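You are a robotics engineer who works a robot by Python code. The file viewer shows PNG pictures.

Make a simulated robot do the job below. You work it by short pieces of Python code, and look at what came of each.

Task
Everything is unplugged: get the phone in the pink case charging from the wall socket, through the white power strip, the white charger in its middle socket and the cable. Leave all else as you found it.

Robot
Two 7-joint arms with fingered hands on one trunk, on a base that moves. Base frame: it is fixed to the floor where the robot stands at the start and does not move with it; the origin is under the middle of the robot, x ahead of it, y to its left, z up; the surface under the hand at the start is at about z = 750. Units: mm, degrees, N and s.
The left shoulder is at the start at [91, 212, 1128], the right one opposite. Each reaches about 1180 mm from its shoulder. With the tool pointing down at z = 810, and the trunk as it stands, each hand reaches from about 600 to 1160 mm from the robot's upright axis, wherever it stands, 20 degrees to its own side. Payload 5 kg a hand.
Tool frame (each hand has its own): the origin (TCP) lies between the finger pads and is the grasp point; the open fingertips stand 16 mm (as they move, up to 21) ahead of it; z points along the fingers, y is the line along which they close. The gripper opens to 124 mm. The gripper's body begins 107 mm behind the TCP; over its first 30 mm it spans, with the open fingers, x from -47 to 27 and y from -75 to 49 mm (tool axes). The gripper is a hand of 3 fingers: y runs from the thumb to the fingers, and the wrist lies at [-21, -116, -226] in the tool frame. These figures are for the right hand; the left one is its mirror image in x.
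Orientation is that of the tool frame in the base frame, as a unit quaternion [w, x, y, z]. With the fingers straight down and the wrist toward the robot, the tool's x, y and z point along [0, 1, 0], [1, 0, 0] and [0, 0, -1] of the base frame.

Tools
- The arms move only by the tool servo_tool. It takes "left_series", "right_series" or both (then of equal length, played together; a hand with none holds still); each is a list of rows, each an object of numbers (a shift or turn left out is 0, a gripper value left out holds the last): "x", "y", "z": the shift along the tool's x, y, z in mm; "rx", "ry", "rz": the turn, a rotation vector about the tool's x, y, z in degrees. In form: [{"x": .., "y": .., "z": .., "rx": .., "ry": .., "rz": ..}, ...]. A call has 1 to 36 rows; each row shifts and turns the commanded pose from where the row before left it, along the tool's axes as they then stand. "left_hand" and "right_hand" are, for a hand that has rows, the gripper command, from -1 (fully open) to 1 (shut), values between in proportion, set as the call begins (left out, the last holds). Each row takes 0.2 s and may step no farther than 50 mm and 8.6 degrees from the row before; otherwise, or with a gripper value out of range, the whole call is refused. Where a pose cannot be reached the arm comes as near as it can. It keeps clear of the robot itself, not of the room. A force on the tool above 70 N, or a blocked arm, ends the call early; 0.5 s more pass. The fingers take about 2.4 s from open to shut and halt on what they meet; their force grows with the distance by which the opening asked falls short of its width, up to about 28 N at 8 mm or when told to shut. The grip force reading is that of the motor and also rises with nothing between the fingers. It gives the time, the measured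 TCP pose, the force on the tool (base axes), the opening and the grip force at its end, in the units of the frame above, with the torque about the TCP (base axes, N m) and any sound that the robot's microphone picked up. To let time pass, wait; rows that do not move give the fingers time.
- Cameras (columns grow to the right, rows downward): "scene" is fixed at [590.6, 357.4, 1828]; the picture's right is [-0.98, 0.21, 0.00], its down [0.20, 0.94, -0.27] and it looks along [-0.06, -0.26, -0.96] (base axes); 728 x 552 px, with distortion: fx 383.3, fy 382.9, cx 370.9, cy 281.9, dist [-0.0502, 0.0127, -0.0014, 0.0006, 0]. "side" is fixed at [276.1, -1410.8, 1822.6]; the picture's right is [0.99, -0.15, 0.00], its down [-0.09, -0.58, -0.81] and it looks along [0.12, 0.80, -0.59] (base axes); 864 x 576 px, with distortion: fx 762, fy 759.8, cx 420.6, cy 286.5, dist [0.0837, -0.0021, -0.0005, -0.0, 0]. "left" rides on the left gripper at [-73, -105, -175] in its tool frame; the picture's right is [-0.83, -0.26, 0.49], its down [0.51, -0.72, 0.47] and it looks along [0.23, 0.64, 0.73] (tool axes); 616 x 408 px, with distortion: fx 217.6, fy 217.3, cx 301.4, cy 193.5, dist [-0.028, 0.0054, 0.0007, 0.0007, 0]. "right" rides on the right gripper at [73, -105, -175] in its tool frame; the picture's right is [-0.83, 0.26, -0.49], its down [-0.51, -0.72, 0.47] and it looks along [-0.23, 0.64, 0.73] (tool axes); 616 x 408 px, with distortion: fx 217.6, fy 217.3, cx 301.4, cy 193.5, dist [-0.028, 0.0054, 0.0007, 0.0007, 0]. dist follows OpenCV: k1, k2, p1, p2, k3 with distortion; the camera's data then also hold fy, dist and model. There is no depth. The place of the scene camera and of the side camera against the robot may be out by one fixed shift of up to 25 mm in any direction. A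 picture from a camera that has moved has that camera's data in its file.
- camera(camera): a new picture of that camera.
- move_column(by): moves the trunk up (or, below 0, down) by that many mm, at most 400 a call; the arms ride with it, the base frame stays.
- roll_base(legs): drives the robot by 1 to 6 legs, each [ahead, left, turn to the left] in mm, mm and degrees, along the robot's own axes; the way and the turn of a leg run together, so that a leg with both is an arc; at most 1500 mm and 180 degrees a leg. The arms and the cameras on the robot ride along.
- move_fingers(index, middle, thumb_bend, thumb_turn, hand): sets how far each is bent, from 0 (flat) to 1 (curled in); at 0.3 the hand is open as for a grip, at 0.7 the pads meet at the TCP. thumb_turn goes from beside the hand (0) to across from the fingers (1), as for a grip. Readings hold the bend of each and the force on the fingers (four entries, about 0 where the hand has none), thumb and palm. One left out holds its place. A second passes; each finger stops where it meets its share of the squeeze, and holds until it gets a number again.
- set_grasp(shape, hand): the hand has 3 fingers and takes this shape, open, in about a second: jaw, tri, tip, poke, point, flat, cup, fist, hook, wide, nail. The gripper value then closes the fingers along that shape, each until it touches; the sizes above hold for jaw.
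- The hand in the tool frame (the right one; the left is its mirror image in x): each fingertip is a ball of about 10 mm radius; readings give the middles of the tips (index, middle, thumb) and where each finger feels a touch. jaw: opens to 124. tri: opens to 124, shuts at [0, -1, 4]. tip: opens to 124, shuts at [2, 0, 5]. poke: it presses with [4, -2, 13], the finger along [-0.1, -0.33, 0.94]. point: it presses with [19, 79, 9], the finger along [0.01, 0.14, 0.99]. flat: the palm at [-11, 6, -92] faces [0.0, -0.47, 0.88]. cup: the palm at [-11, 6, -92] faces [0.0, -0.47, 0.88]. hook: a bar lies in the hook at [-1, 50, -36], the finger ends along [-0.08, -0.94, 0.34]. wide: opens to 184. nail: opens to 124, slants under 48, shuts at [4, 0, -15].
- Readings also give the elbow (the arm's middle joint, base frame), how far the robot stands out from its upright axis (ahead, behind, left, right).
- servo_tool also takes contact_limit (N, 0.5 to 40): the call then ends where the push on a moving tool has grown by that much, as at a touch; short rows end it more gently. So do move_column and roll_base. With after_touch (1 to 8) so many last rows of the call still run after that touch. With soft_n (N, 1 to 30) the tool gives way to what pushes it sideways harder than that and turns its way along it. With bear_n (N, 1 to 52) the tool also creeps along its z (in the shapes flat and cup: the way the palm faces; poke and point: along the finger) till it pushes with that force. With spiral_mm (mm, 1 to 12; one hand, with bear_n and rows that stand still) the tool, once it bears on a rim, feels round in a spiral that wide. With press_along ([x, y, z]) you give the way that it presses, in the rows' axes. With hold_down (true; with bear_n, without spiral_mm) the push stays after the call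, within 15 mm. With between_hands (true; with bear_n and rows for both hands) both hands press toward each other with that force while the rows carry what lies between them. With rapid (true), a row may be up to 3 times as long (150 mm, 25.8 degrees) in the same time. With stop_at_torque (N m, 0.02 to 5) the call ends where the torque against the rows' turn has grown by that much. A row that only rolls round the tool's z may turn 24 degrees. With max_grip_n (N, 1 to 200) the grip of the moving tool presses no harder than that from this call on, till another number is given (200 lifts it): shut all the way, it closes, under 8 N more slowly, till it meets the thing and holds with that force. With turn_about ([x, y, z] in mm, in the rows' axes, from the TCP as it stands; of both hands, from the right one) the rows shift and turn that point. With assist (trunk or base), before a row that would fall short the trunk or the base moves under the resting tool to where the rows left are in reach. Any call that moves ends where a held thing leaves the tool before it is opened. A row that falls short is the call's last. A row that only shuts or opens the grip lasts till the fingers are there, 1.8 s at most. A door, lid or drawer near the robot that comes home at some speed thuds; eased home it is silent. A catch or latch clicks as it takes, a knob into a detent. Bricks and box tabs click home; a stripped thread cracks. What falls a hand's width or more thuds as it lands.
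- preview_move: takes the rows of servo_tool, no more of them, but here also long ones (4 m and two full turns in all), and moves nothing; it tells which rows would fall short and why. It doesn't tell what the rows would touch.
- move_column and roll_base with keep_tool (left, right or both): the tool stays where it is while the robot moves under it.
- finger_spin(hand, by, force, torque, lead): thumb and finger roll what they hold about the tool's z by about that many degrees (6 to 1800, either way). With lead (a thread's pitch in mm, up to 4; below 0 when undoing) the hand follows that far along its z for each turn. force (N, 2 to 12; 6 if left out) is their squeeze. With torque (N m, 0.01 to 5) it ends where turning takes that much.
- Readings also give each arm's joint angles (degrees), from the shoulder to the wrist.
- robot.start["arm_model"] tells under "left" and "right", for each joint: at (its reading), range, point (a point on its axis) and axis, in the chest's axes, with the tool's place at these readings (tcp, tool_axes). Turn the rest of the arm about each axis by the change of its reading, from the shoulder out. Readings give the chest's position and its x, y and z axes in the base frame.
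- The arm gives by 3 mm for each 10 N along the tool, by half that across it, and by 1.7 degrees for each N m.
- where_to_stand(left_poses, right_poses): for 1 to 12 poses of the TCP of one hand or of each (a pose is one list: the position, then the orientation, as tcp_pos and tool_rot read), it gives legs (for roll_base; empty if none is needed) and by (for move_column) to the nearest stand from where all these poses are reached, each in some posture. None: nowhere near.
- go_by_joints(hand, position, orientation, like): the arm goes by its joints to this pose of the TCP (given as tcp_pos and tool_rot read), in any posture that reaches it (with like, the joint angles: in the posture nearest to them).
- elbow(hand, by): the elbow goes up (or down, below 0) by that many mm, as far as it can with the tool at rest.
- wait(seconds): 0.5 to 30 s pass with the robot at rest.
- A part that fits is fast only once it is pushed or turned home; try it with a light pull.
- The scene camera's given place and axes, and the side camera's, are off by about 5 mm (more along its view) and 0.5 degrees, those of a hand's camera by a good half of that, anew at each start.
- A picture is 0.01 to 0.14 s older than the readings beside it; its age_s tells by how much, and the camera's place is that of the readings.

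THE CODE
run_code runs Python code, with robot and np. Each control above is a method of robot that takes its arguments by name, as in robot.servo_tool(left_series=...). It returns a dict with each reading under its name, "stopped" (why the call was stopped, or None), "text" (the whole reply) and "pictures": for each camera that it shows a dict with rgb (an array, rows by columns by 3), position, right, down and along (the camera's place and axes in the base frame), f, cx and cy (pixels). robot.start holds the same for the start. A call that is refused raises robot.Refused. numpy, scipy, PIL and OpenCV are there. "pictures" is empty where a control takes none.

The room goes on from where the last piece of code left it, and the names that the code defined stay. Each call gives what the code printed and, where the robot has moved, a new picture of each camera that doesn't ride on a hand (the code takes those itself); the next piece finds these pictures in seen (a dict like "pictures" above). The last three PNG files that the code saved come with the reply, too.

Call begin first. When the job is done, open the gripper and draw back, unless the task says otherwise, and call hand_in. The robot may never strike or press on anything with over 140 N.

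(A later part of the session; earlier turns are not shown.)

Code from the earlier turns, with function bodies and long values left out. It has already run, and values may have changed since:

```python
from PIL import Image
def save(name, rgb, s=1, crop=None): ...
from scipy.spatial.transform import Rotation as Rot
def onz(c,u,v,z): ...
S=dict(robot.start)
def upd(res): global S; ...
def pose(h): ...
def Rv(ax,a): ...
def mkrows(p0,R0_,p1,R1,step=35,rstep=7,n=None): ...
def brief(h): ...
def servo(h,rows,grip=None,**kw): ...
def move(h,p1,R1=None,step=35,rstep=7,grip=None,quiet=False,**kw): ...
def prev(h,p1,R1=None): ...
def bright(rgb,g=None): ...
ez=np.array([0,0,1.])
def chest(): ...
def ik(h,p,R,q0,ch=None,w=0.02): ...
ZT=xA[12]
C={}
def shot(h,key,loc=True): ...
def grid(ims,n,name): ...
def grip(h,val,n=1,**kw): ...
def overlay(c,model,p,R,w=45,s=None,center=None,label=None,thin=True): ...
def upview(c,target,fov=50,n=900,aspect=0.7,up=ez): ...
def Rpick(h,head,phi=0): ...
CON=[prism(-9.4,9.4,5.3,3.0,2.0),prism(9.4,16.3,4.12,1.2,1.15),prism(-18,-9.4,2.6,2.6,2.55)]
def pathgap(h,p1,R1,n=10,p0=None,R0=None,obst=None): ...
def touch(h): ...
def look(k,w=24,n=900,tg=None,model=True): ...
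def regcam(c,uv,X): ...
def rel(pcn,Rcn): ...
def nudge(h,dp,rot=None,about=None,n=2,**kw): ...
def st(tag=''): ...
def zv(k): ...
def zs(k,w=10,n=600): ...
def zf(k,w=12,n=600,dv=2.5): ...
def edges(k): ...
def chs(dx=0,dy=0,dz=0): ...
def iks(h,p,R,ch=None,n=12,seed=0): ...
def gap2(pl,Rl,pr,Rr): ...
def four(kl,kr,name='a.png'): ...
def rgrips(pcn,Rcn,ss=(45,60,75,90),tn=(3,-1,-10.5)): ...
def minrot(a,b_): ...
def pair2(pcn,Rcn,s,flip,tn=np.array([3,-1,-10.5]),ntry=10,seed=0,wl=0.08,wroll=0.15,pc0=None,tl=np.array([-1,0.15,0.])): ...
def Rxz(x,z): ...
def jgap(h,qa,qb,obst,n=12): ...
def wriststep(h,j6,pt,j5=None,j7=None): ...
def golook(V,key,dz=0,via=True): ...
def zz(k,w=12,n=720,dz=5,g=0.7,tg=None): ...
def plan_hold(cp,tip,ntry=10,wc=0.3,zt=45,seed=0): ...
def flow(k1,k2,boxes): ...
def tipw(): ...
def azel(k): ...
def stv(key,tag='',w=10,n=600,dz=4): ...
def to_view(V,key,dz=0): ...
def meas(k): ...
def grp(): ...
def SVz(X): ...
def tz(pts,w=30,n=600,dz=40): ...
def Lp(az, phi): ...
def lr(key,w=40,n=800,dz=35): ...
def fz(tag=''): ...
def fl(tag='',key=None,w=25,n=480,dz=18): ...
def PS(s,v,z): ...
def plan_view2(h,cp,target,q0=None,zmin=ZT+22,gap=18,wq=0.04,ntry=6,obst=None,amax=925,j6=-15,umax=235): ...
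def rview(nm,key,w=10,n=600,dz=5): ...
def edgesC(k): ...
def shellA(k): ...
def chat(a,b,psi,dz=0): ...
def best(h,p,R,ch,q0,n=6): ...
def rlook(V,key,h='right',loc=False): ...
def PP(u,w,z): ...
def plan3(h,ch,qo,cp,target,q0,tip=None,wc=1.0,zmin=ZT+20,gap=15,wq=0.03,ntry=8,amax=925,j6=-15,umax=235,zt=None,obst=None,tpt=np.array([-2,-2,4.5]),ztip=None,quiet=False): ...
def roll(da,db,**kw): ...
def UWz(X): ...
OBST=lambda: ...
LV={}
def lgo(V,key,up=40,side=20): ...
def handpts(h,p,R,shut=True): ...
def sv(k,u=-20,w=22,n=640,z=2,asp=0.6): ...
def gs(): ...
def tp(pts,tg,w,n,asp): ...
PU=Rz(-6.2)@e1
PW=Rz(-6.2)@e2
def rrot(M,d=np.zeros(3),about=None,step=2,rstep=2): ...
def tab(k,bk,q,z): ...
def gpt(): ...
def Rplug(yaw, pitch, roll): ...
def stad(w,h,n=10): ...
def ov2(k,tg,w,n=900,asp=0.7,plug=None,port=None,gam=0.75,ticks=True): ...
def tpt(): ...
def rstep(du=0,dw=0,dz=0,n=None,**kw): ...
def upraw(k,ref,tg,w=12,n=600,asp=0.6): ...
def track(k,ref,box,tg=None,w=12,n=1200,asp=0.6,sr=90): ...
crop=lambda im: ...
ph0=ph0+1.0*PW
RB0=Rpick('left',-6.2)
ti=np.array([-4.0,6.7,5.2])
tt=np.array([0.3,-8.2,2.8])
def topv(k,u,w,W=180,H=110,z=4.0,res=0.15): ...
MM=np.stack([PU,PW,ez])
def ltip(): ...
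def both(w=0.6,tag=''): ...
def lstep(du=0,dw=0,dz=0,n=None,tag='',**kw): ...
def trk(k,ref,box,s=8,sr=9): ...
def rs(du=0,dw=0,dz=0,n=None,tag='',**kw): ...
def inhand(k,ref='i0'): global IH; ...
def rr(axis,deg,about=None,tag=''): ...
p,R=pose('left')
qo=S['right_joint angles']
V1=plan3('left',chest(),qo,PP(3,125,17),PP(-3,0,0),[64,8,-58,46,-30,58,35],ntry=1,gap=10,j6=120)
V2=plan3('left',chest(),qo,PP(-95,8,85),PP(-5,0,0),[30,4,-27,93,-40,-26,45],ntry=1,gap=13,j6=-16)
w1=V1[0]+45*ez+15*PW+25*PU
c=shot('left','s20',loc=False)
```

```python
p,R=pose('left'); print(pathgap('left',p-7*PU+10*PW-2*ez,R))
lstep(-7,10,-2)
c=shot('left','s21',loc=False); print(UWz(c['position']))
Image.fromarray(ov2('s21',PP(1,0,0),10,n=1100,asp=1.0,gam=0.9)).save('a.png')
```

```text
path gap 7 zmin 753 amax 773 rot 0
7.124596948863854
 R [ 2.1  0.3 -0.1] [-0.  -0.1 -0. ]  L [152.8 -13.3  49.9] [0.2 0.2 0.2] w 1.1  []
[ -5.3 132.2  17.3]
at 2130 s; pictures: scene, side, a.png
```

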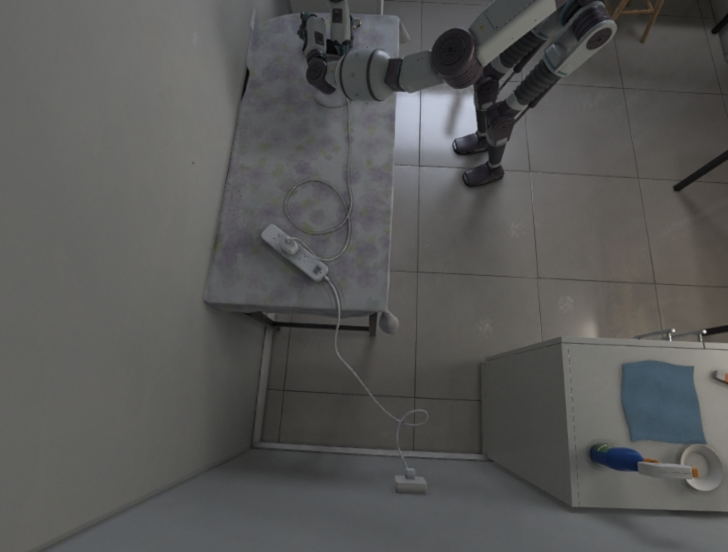

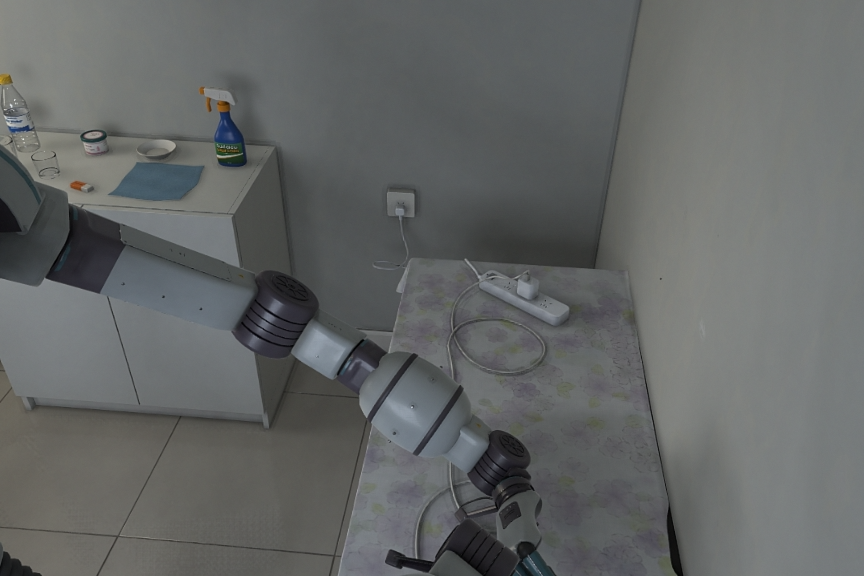

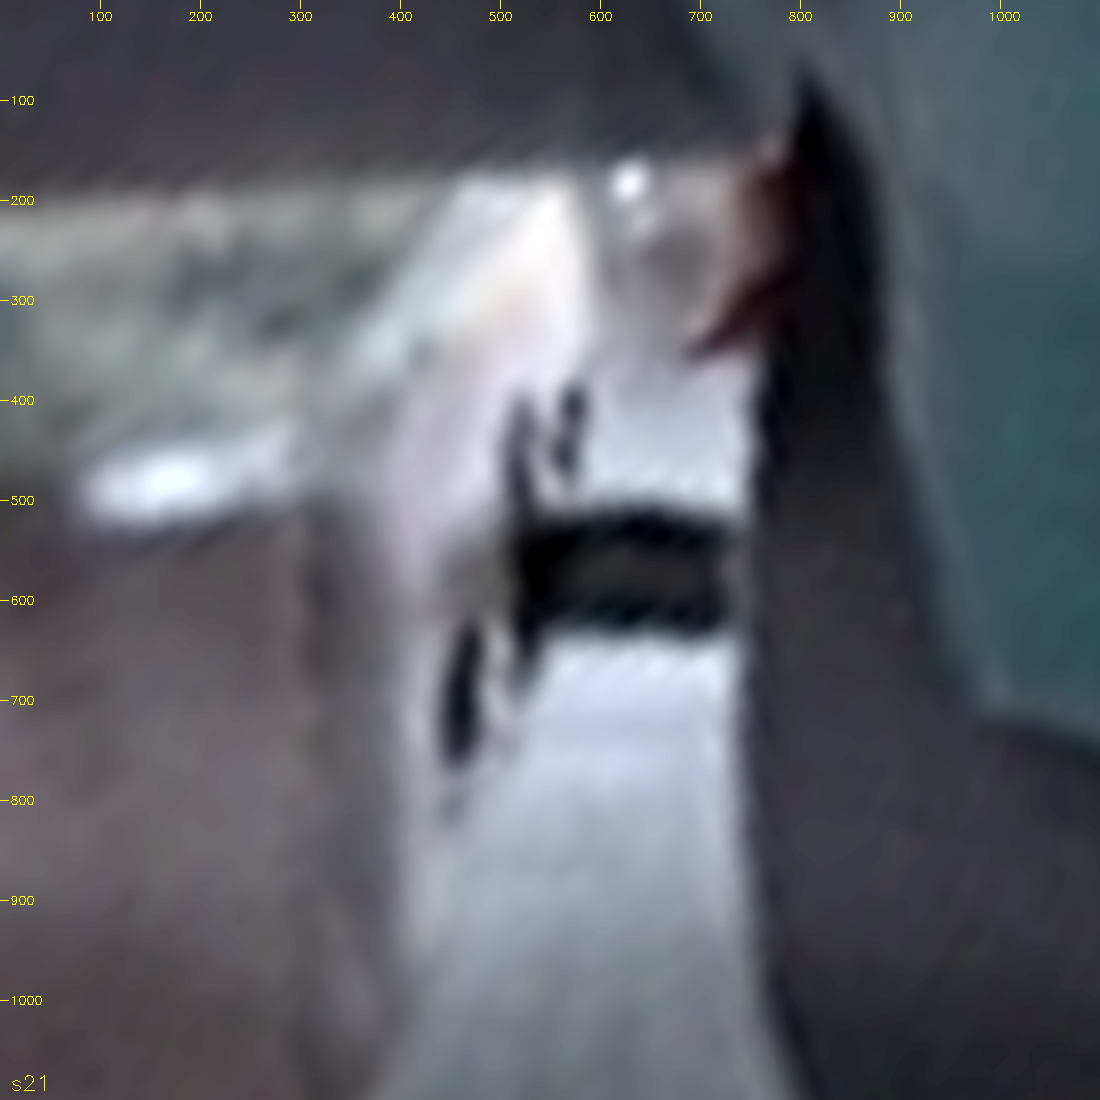

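```python
ims=[ov2('s21',PP(1,0,0),8,n=520,asp=1.1,gam=0.9)]
def sshot(k,ref='s21'):
    shot('left',k,loc=False); C[k]=dict(C[ref],rgb=C[k]['rgb']); return ov2(k,PP(1,0,0),8,n=520,asp=1.1,gam=0.9)
rs(0,0,-1.0,tag='down'); ims.append(sshot('s22'))
rs(0,0,1.5,tag='up'); ims.append(sshot('s23'))
rs(0,0,1.0,tag='up'); ims.append(sshot('s24'))
grid(ims,2,'a.png')
```

```text
down R [ 2.2  0.4 -0.4] [ 0.2 -0.5  2.2]  L [152.6 -13.4  49.9] [ 0.5 -0.6  0. ] w 1.2  []
    phone [-2.6  1. ] 1.0 relief [-2.4 -0.4] 0.98
up R [ 2.1  0.3 -0.2] [-0.2 -0.2  0.6]  L [152.8 -13.3  50. ] [ 0.5  0.2 -0.2] w 1.1  []
    phone [-3.  1.] 1.0 relief [-2.3 -0.4] 0.98
up R [ 4.  -0.7 -0.2] [-0.1 -0.3 -1.4]  L [152.9 -13.2  50. ] [ 0.  -0.  -0.1] w 1.1  []
    phone [-3.5  0.9] 1.0 relief [-2.5 -0.4] 0.99
at 2138 s; pictures: scene, side, a.png
```

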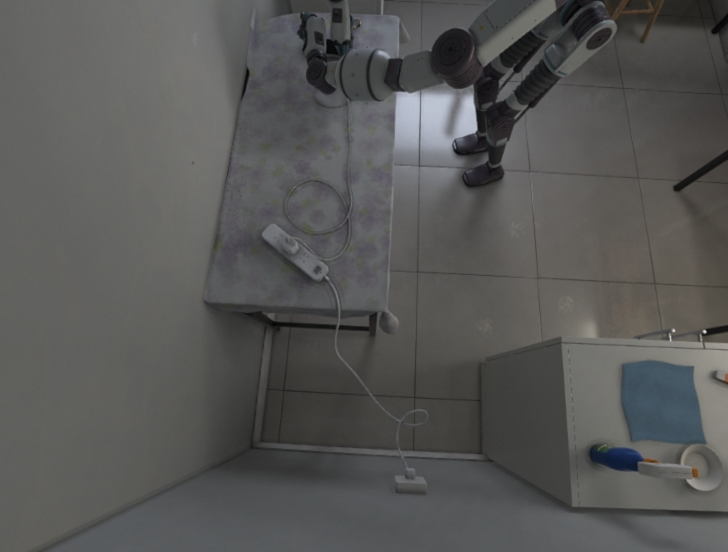

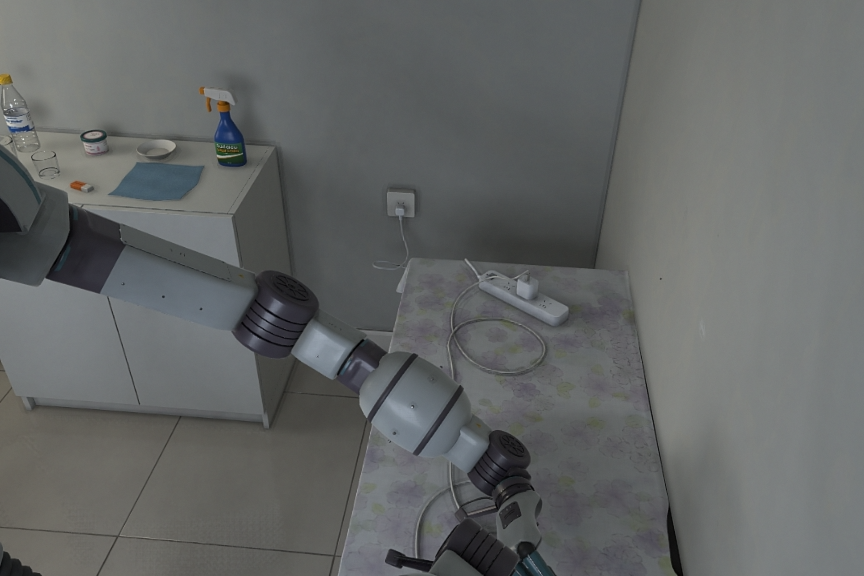

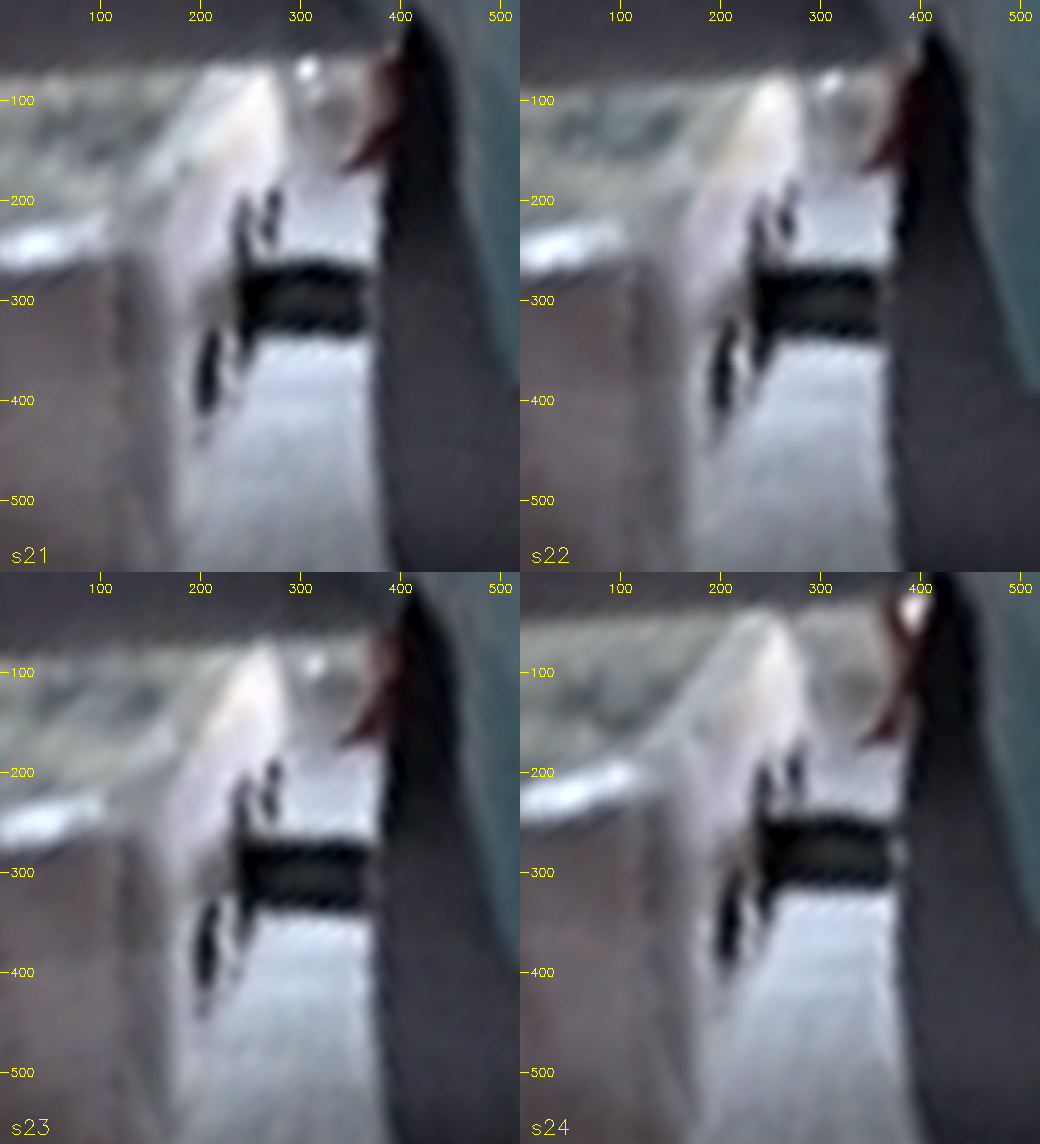

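```python
rs(0,0,-0.8,tag='down')
p,R=pose('left'); w1=p+45*ez+10*PW+30*PU
move('left',p+20*PU+8*PW+8*ez,R,step=8,quiet=True); move('left',w1,R,step=15,quiet=True)
RB=Rv(PW,-8)@Rv(PU,-1)@Rv(ez,8)@RB0; print((MM@RB@(ti-tt)).round(1))
TM=ti.copy()
pB=PP(168,-2,9)-RB@TM
print(pathgap('left',pB+45*ez,RB)); prev('left',pB+45*ez,RB)
q=ik('left',pB,RB,np.array([99,-3,-137,35,5,46,77.])); print(np.round(q[0]),q[1])
```

```text
down R [ 4.  -0.7 -0.6] [ 0.  -0.1 -0.9]  L [152.8 -13.3  49.9] [-0.3 -0.1  0.1] w 1.1  []
    phone [-3.2  1. ] 1.0 relief [-2.3 -0.4] 0.99
[ -1.9 -15.4  -2.4]
path gap 46 zmin 794 amax 805 rot 57
46.42954375494517
every row is in reach
left fingertips at the last pose, as now bent (base frame): [[575.0, -850.0, 810.0], [587.0, -839.0, 874.0], [583.0, -835.0, 812.0]]
[ 102.   -5. -141.   36.    0.   46.   75.] 0.00062746172753342
at 2144 s; pictures: scene, side
```

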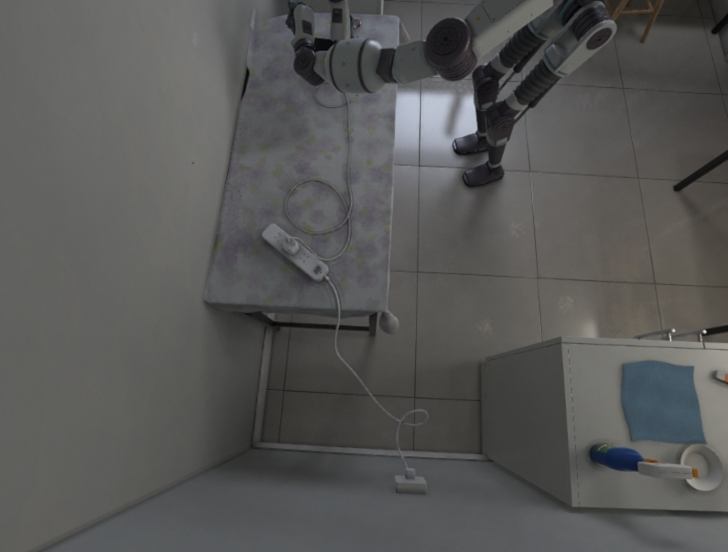

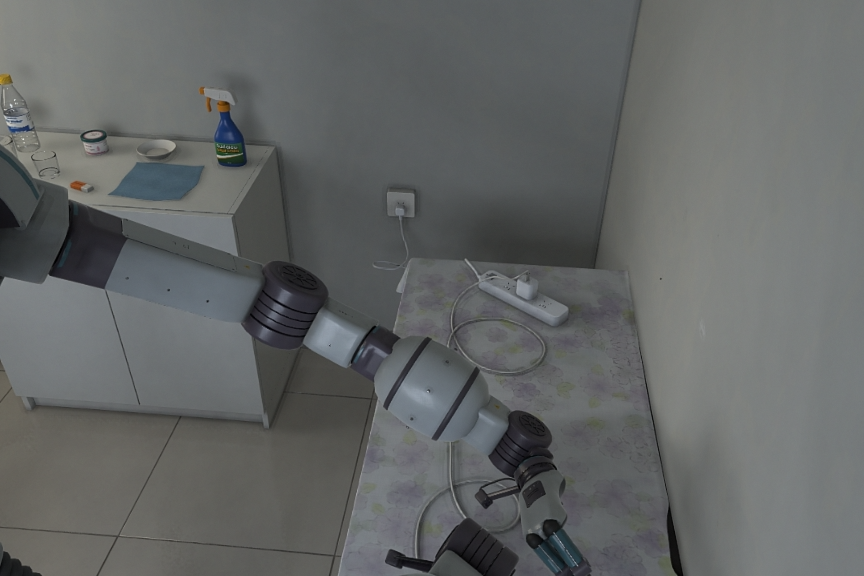

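```python
V2=plan3('left',chest(),S['right_joint angles'],PP(-95,2,85),PP(-8,0,0),[30,4,-27,93,-40,-26,45],ntry=1,gap=12,j6=-16)
w0=V2[0]+35*PW+10*PU+30*ez
assert pathgap('left',w0,V2[1])>10
move('left',w0,V2[1],step=25,rstep=5,quiet=True); move('left',V2[0],V2[1],step=10); both()
c=shot('left','r25',loc=False); print(UWz(c['position']))
Image.fromarray(ov2('r25',PP(-12,0,0),20,n=1100,asp=1.05,gam=0.65)).save('a.png')
```

```text
cost 17 cam [-98.   1.  86.] tcp [ 75. 124.  47.] z [ 0.65  0.27 -0.71] y [0.73 0.04 0.69] q [ 31.   8. -32.  94. -44. -32.  47.] gap 12 uv [518. 280.]
path gap 28 zmin 798 amax 799 rot 82
left t 2151.3 p [ 531.5 -702.   803.1] y [ 0.7  -0.22  0.68] z [ 0.7   0.03 -0.71] F [0.1, 0.3, 0.0] w 0.0 g 10.7 J [24.8, -5.0, -18.0, 94.0, -34.4, -22.8, 21.0] el [-120.7, -526.7, 843.5] stop None
   err [ 0.34 -1.81 -0.02] 0.32
 R [ 4.  -0.7 -0.6] [ 0.4  0.1 -0.7]  L [ 84.2 120.1  46.8] [ 0.2 -0.4 -0.1] w 1.1  []
[-96.5  -0.7  87.1]
at 2152 s; pictures: scene, side, a.png
```

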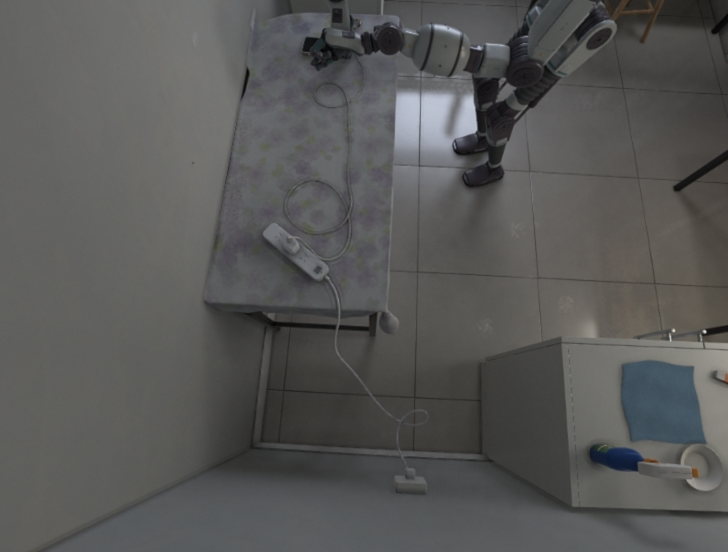

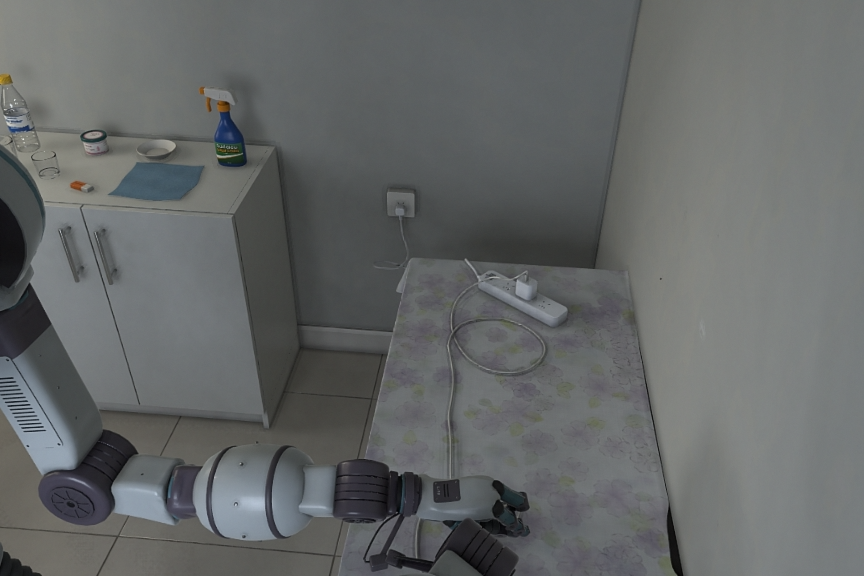

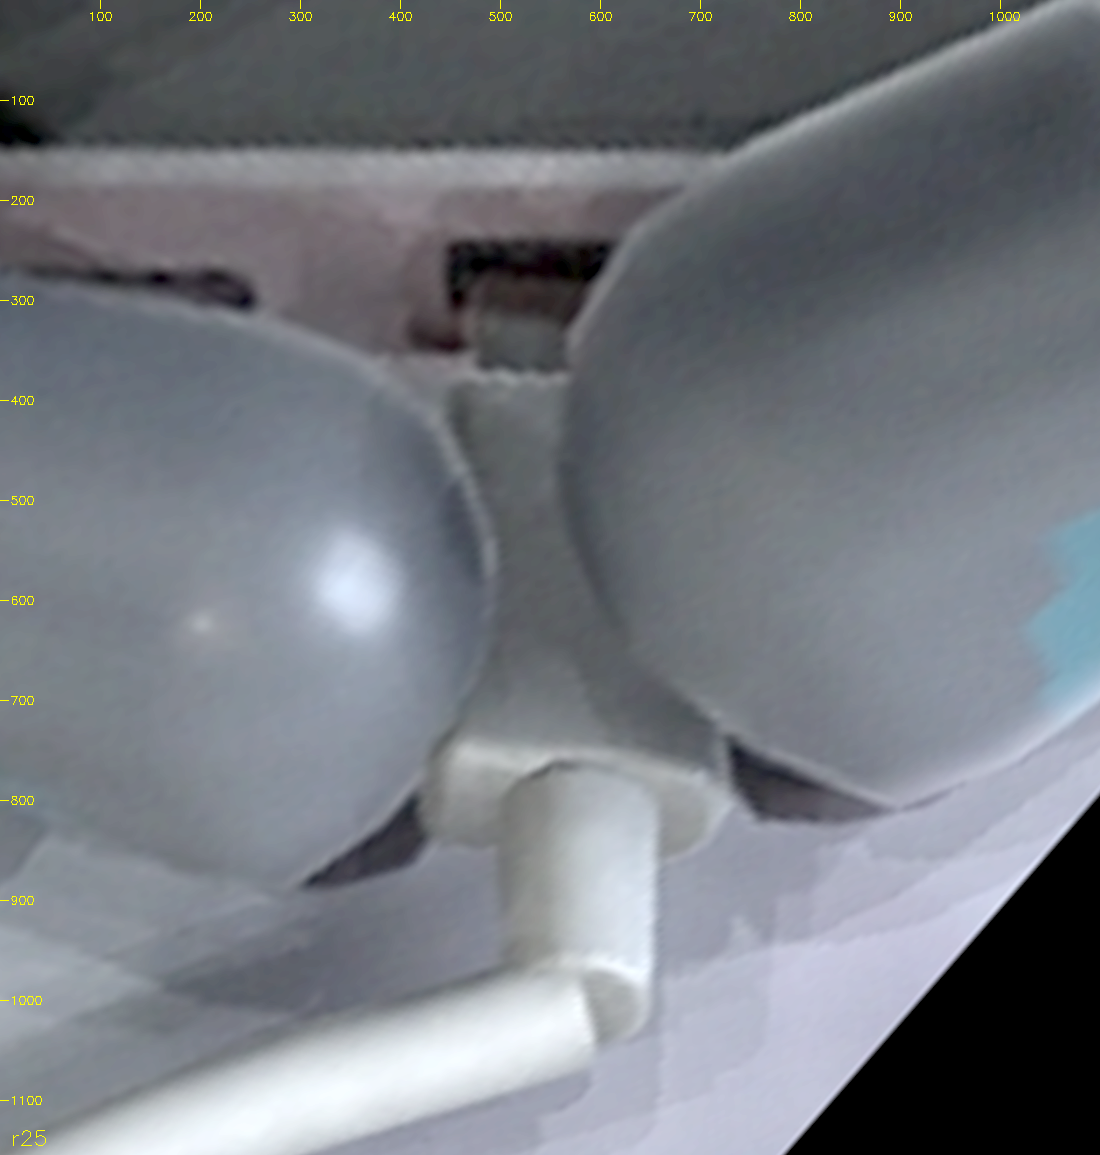

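```python
V4=plan3('left',chest(),S['right_joint angles'],PP(-112,0,28),PP(-22,0,0),LV['q'][2],ntry=1,gap=12,j6=-16)
p0,R0=pose('left'); w=V4[0]+15*ez-10*PU+10*PW
move('left',p0+15*PW-10*PU+8*ez,R0,step=12,quiet=True)
assert pathgap('left',w,V4[1])>10
move('left',w,V4[1],step=25,rstep=6,quiet=True); move('left',V4[0],V4[1],step=10); both(); LV['q']=V4
c=shot('left','q26',loc=False); print(UWz(c['position']))
Image.fromarray(ov2('q26',PP(-22,0,1),11,n=1100,asp=0.95,gam=0.6)).save('a.png')
```

```text
cost 0 cam [-112.    0.   28.] tcp [ 25. 164.  54.] z [ 0.52  0.7  -0.49] y [ 0.75 -0.1   0.65] q [ 30.  10. -41.  94. -71. -51.  48.] gap 12 uv [505.  83.]
path gap 27 zmin 781 amax 700 rot 30
left t 2157.6 p [ 498.4 -645.2  809.7] y [ 0.67 -0.35  0.65] z [ 0.73  0.48 -0.49] F [-0.1, 0.7, -0.5] w 0.0 g 9.6 J [26.7, 5.5, -34.5, 93.8, -75.0, -45.6, 45.6] el [-110.4, -445.4, 842.2] stop None
   err [-0.44  0.66 -1.  ] 0.53
 R [ 4.  -0.7 -0.6] [ 0.2 -0.  -0.8]  L [ 33.9 164.5  52.9] [-0.2  0.1 -0.1] w 1.1  []
[-111.7   -1.8   29.2]
at 2159 s; pictures: scene, side, a.png
```

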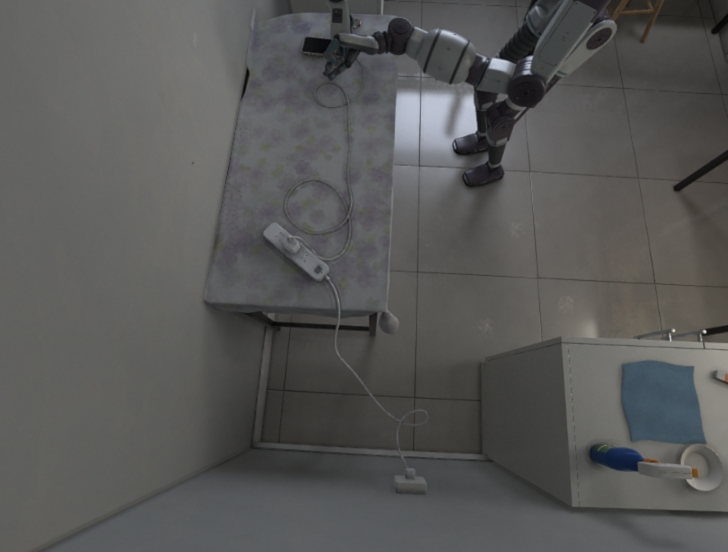

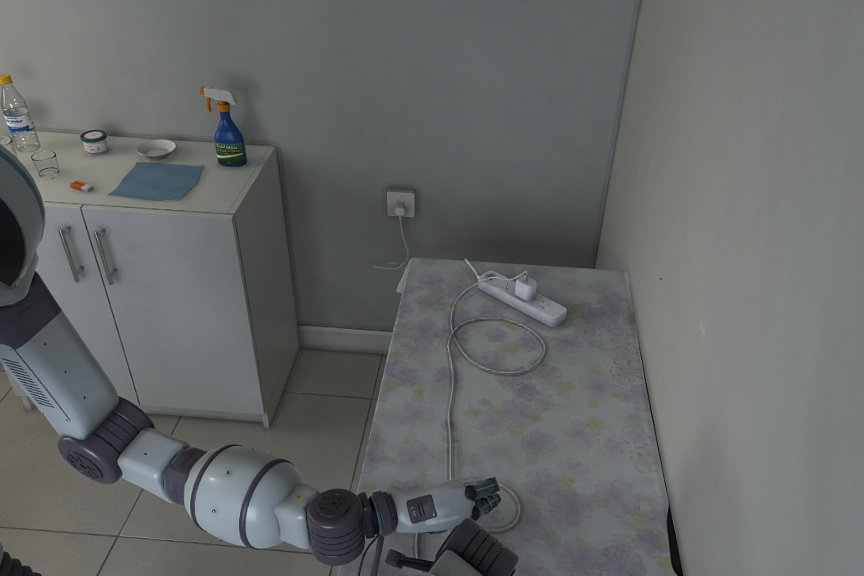

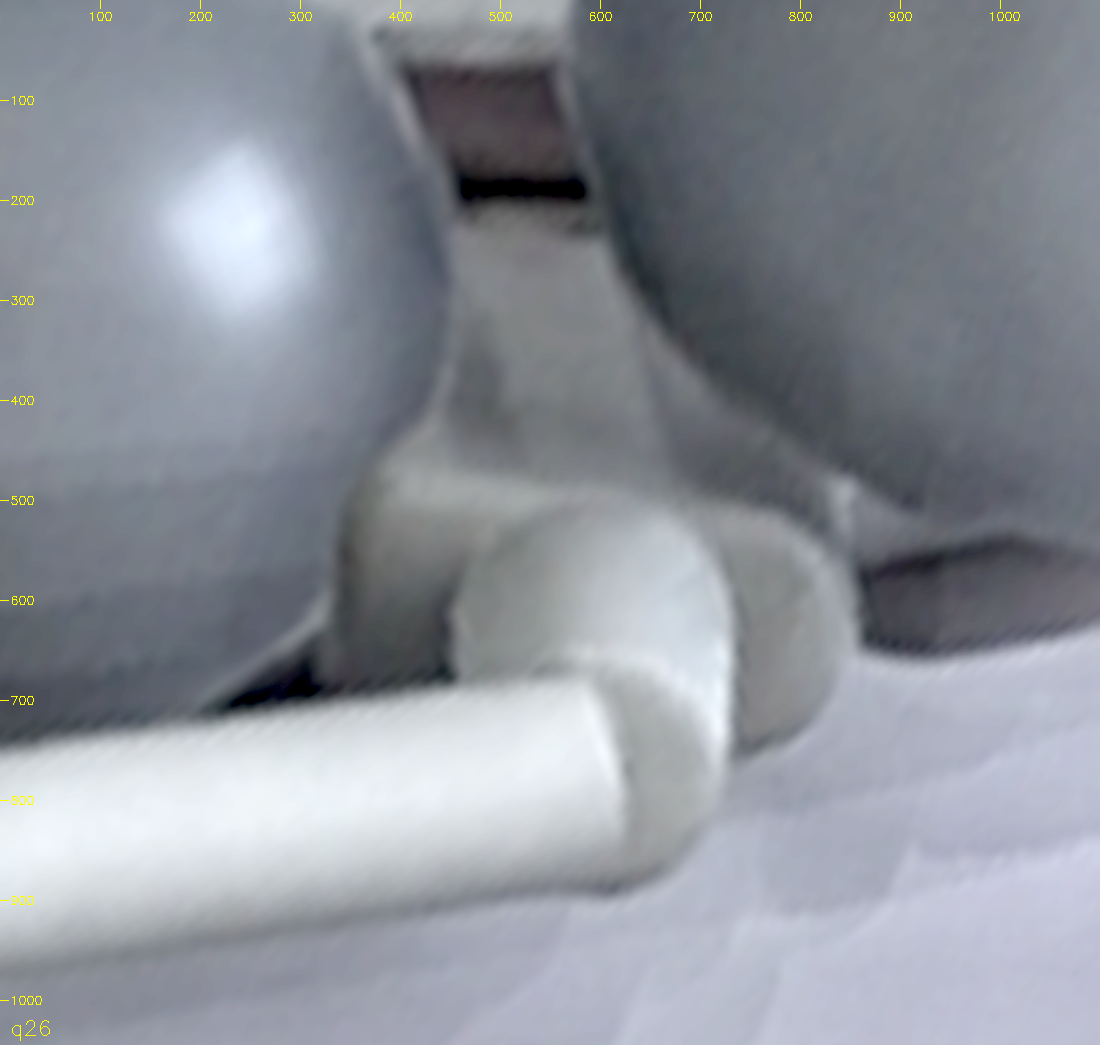

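```python
def qshot(k,ref='q26'):
    shot('left',k,loc=False); C[k]=dict(C[ref],rgb=C[k]['rgb']); return ov2(k,PP(-22,0,1),11,n=640,asp=0.95,gam=0.6)
def rroll(deg,dz=0,du=0,tag=''):
    p,R=pose('right'); g=gpt(); M=Rv(PU,deg); dd=(g-p)-M@(g-p)+dz*ez+du*PU
    servo('right',mkrows(np.zeros(3),R,dd,M@R,1,1,n=max(2,int(abs(deg))))); both(tag=tag); gs()
GP=np.array([3.3,-1.5,-8.0])
grip('right',1.0,6,max_grip_n=4); both(); gs(); ims=[qshot('q27')]
rroll(4,dz=-0.3); ims.append(qshot('q28'))
rroll(4); ims.append(qshot('q29'))
grid(ims,3,'a.png')
```

```text
R [ 3.9 -0.7 -0.4] [-0.5  0.2 -0.2]  L [ 33.9 164.5  53. ] [0.1 0.2 0.1] w 0.1  []
  grip 6.4 5.0 3.9 [6.4, 10.0, -13.3] [3.4, -12.5, -15.8] ['right_touch: [[2.9, 3.1, -8.0], -, [2.6, -5.6, -5.5]]']
 R [ 3.7  0.8 -1.2] [0.1 0.4 0.3]  L [ 33.9 164.5  53. ] [-0.1 -0.3 -0.4] w 0.0  []
  grip 5.7 5.1 4.1 [6.4, 10.0, -13.3] [3.4, -12.5, -15.8] ['right_touch: [[3.3, 3.6, -9.0], -, [3.4, -6.5, -6.0]]']
 R [ 3.5 -1.5 -1.2] [ 0.  -0.2  0.1]  L [ 33.9 164.5  53. ] [0.3 0.2 0.2] w 0.0  []
  grip 5.9 5.2 3.7 [6.4, 10.0, -13.3] [1.7, -12.7, -15.8] ['right_touch: [[2.8, 2.9, -8.9], -, [2.1, -6.0, -6.3]]']
at 2169 s; pictures: scene, side, a.png
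```

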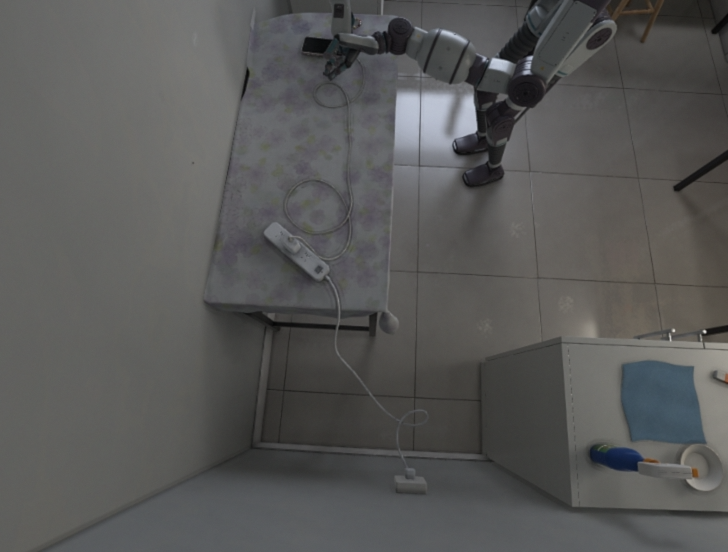

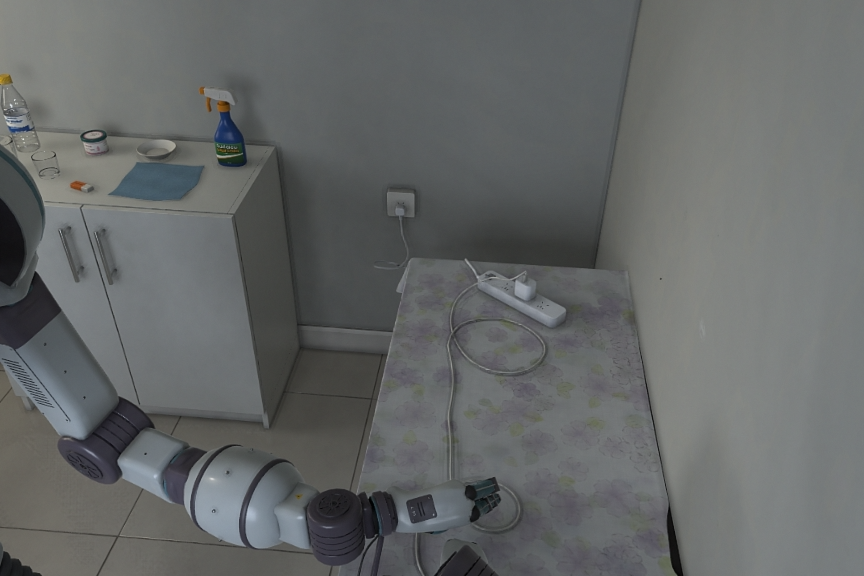

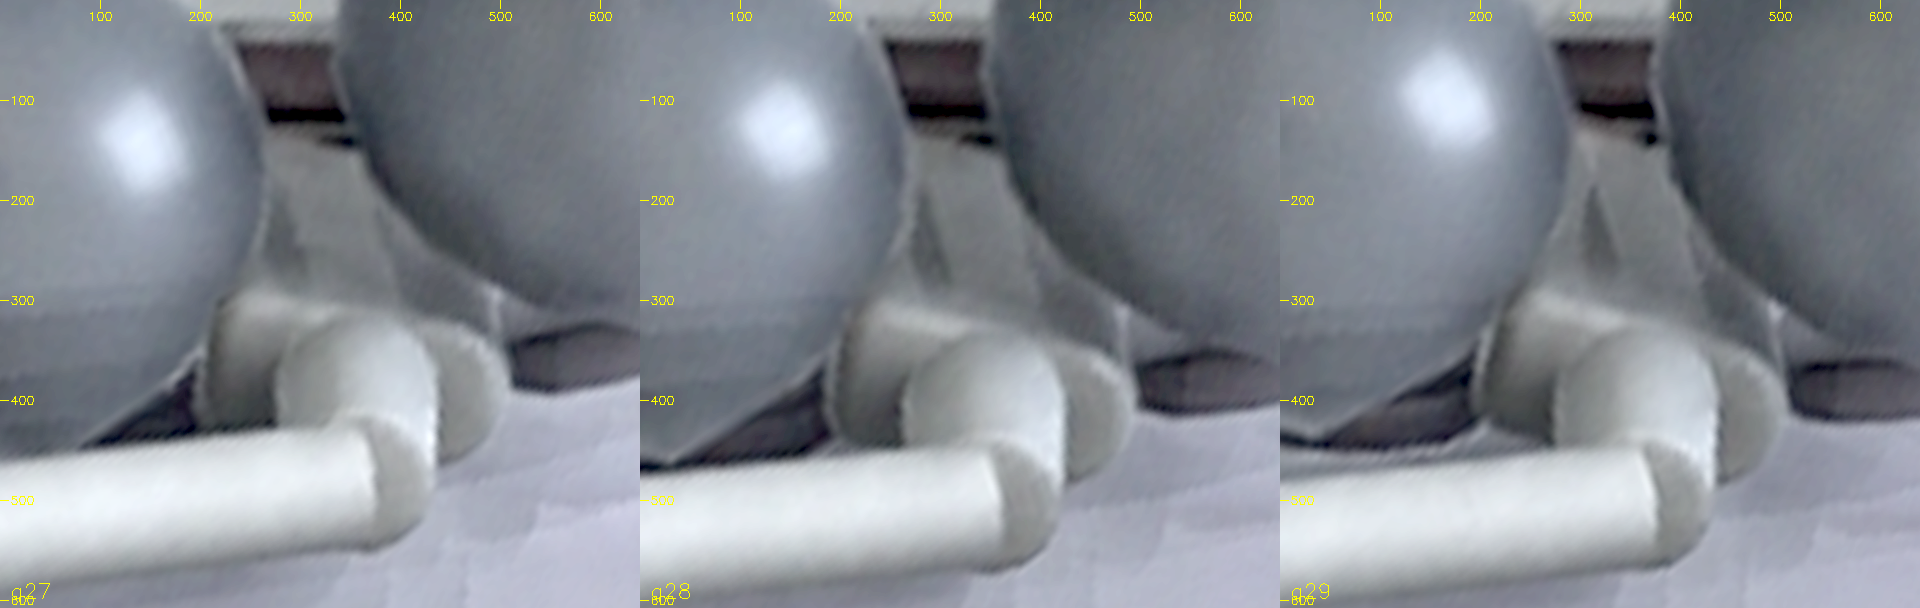

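```python
grip('right',1.0,3,max_grip_n=5)
rroll(-4)
rs(-4,0,0); rs(-9,0,0.5,n=5)
p,R=pose('right'); R1=Rv(PU,2.5)@Rpick('right',-6.2-3); print(UWz(gpt()),np.degrees(Rot.from_matrix(R1@R.T).as_rotvec())@MM.T)
rrot(R1@R.T); both(); ims=[sv('q29',u=-35,w=22,n=800,z=-2,asp=0.6)]
p,R=pose('right')
servo('right',mkrows(np.zeros(3),R,-7*ez,R,1.0,2),contact_limit=2); brief('right')
servo('right',[{'x':0.0}]*4,bear_n=2); brief('right')
c=shot('left','q30',loc=False)
grip('right',0.73,4); brief('right'); gs()
upd(robot.wait(seconds=0.5)); c=shot('left','q31',loc=False); cr=shot('right','q31r',loc=False)
grid([sv(k,u=-30,w=22,n=800,z=-2,asp=0.6) for k in ['q30','q31']],2,'a.png')
```

```text
R [ 3.6 -0.  -0.2] [-0.3  0.3 -0. ]  L [ 33.9 164.5  53. ] [-0.1  0.1 -0.1] w 0.0  []
  grip 6.6 5.9 5.1 [6.4, 10.0, -13.3] [3.4, -13.0, -15.3] ['right_touch: [[2.9, 2.9, -7.7], -, [2.7, -5.8, -6.6]]']
 R [ 0.9 -1.3 -1.3] [ 0.3 -0.1  0.2]  L [ 33.9 164.5  53. ] [ 0.2  0.1 -0.1] w 0.0  []
    phone [4.7 2.5] 0.99 relief [-2.8 -1.4] 0.98
 R [-7.5 -0.3 -1.7] [0.1 0.1 0.1]  L [ 33.9 164.5  53. ] [ 0.1  0.2 -0.2] w 0.0  []
    phone [14.1  2.4] 0.99 relief [-2.8 -1.4] 0.98
[-28.4  -0.3  -0.7] [ 8.42 -7.73  1.66]
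 R [-10.1   0.9   1.8] [-0.3 -0.1  0.1]  L [ 33.9 164.5  53. ] [0.1 0.3 0.1] w 0.0  []
right t 2182.3 p [ 394.4 -780.2  747.4] y [0.4  0.92 0.04] z [ 0.01  0.04 -1.  ] F [0.1, -0.3, 0.4] w 0.5 g 5.9 J [67.4, 45.7, -74.7, 97.3, 74.7, -41.1, -24.2] el [70.4, -1212.9, 1078.3] stop stopped in row 3 (right hand): the force on the tool changed by as much as was asked; the commanded pose now lies on the row's line, as far along as the tool got
right t 2183.4 p [ 394.5 -780.2  747. ] y [0.4  0.92 0.04] z [ 0.01  0.04 -1.  ] F [0.4, -0.9, 2.1] w 0.5 g 4.6 J [67.4, 45.7, -74.7, 97.2, 74.7, -41.1, -24.3] el [70.4, -1212.9, 1078.3] stop None
right t 2185.7 p [ 393.1 -779.2  747.5] y [0.4  0.92 0.04] z [ 0.01  0.04 -1.  ] F [-0.2, -0.1, 0.1] w 16.8 g 0.0 J [67.3, 45.7, -74.7, 97.2, 74.7, -41.0, -24.3] el [70.4, -1212.9, 1078.3] stop None
  grip 0.0 0.0 0.0 [4.9, 18.7, -15.5] [3.2, -18.8, -17.4] []
at 2187 s; pictures: scene, side, a.png
```

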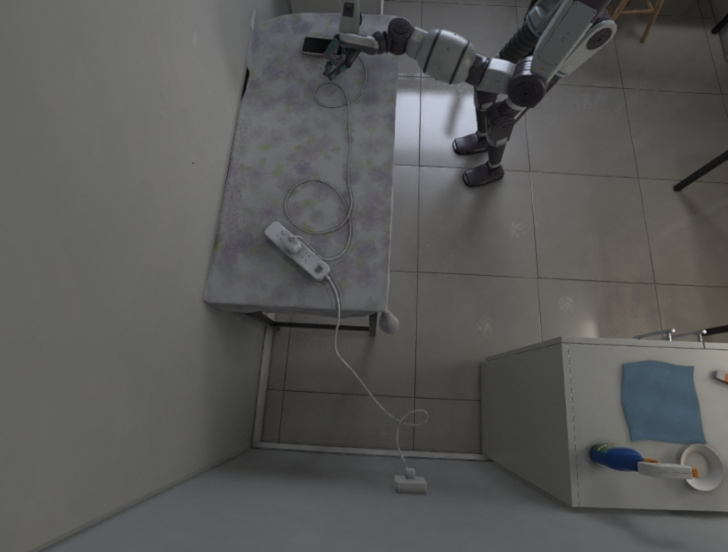

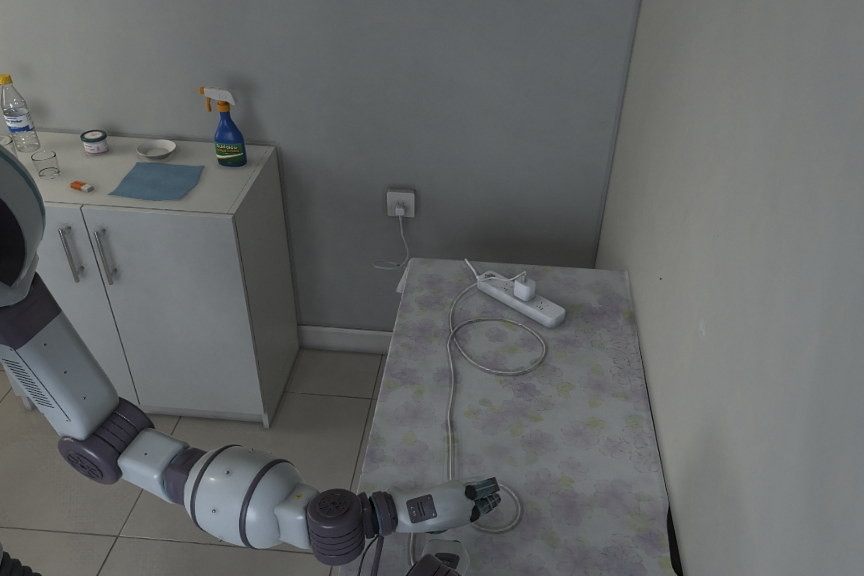

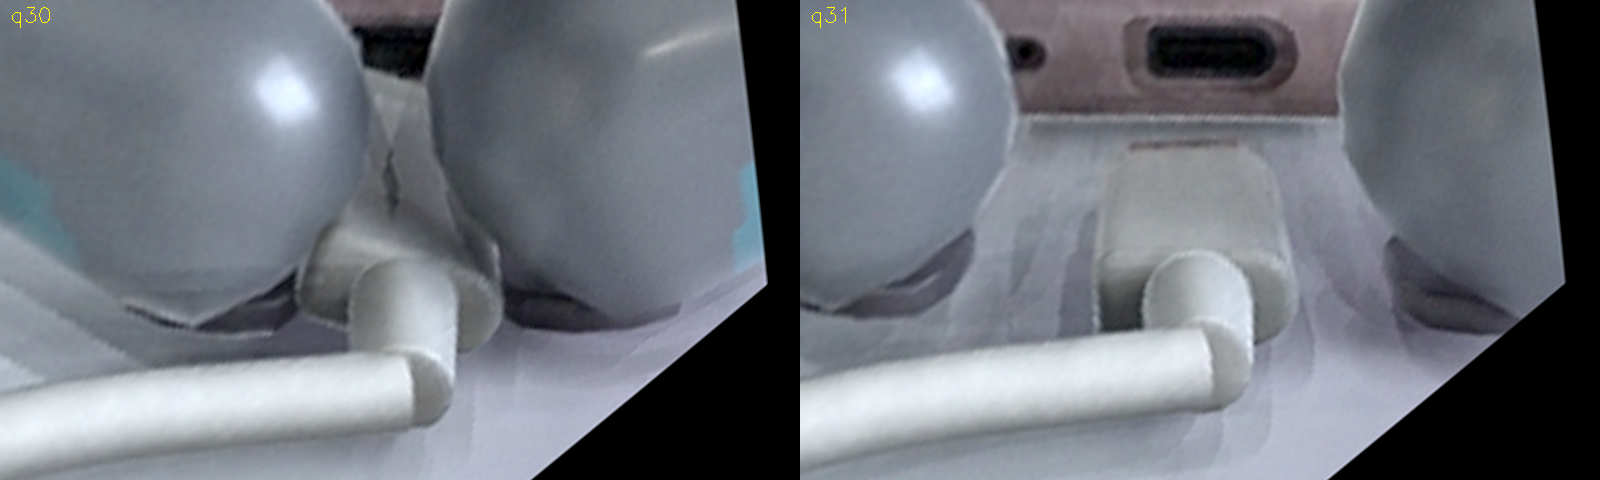

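```python
c=C['q31']; im,to,back=upview(c,PP(-30,0,-2),22,n=800,aspect=0.6)
def bz(q,z): uv=back(q)[0]; return UWz(np.ravel(onz(c,uv[0],uv[1],z)))
print('rear top',bz((398,252),ZT+5.6),'front top',bz((385,149),ZT+5.6),'tip top',bz((384,141),ZT+4.0))
p,R=pose('right'); print('tips',[UWz(p+R@np.array(t)) for t in S['right_fingertips']])
Ec=PP(-29,0.5,0); Ec[2]=ZT+2.8; RE=Rplug(2,0,0)
grid([overlay(C['q31r'],CON,Ec,RE,w=35),ov2('q31',PP(-30,0,-2),16,n=700,asp=0.8,plug=(Ec,RE),port=ph0)],2,'a.png')
```

```text
Traceback (most recent call last):
  File "code499", line 3, in <module>
    print('rear top',bz((398,252),ZT+5.6),'front top',bz((385,149),ZT+5.6),'tip top',bz((384,141),ZT+4.0))
                     ~~^^^^^^^^^^^^^^^^^^
  File "code499", line 2, in bz
    def bz(q,z): uv=back(q)[0]; return UWz(np.ravel(onz(c,uv[0],uv[1],z)))
                                                          ~~^^^
IndexError: invalid index to scalar variable.
at 2187 s; pictures: none, as the robot has not moved
```

```python
def bz(q,z): uv=np.ravel(back(q)); return UWz(np.ravel(onz(c,uv[0],uv[1],z)))
print('rear top',bz((398,252),ZT+5.6),'front top',bz((385,149),ZT+5.6),'tip top',bz((384,141),ZT+4.0))
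p,R=pose('right'); print('tips',[UWz(p+R@np.array(t)) for t in S['right_fingertips']])
Ec=PP(-29,0.5,0); Ec[2]=ZT+2.8; RE=Rplug(2,0,0)
grid([overlay(C['q31r'],CON,Ec,RE,w=35),ov2('q31',PP(-30,0,-2),16,n=700,asp=0.8,plug=(Ec,RE),port=ph0)],2,'a.png')
```

```text
rear top [-33.5   0.   -1.3] front top [-15.7   1.3  -1.3] tip top [-8.9  1.5 -2.9]
tips [array([-31.6,  20.4,   7.4]), array([-16.1,  -4.8,  48.5]), array([-32. , -17.2,   7.9])]
at 2187 s; pictures: a.png
```

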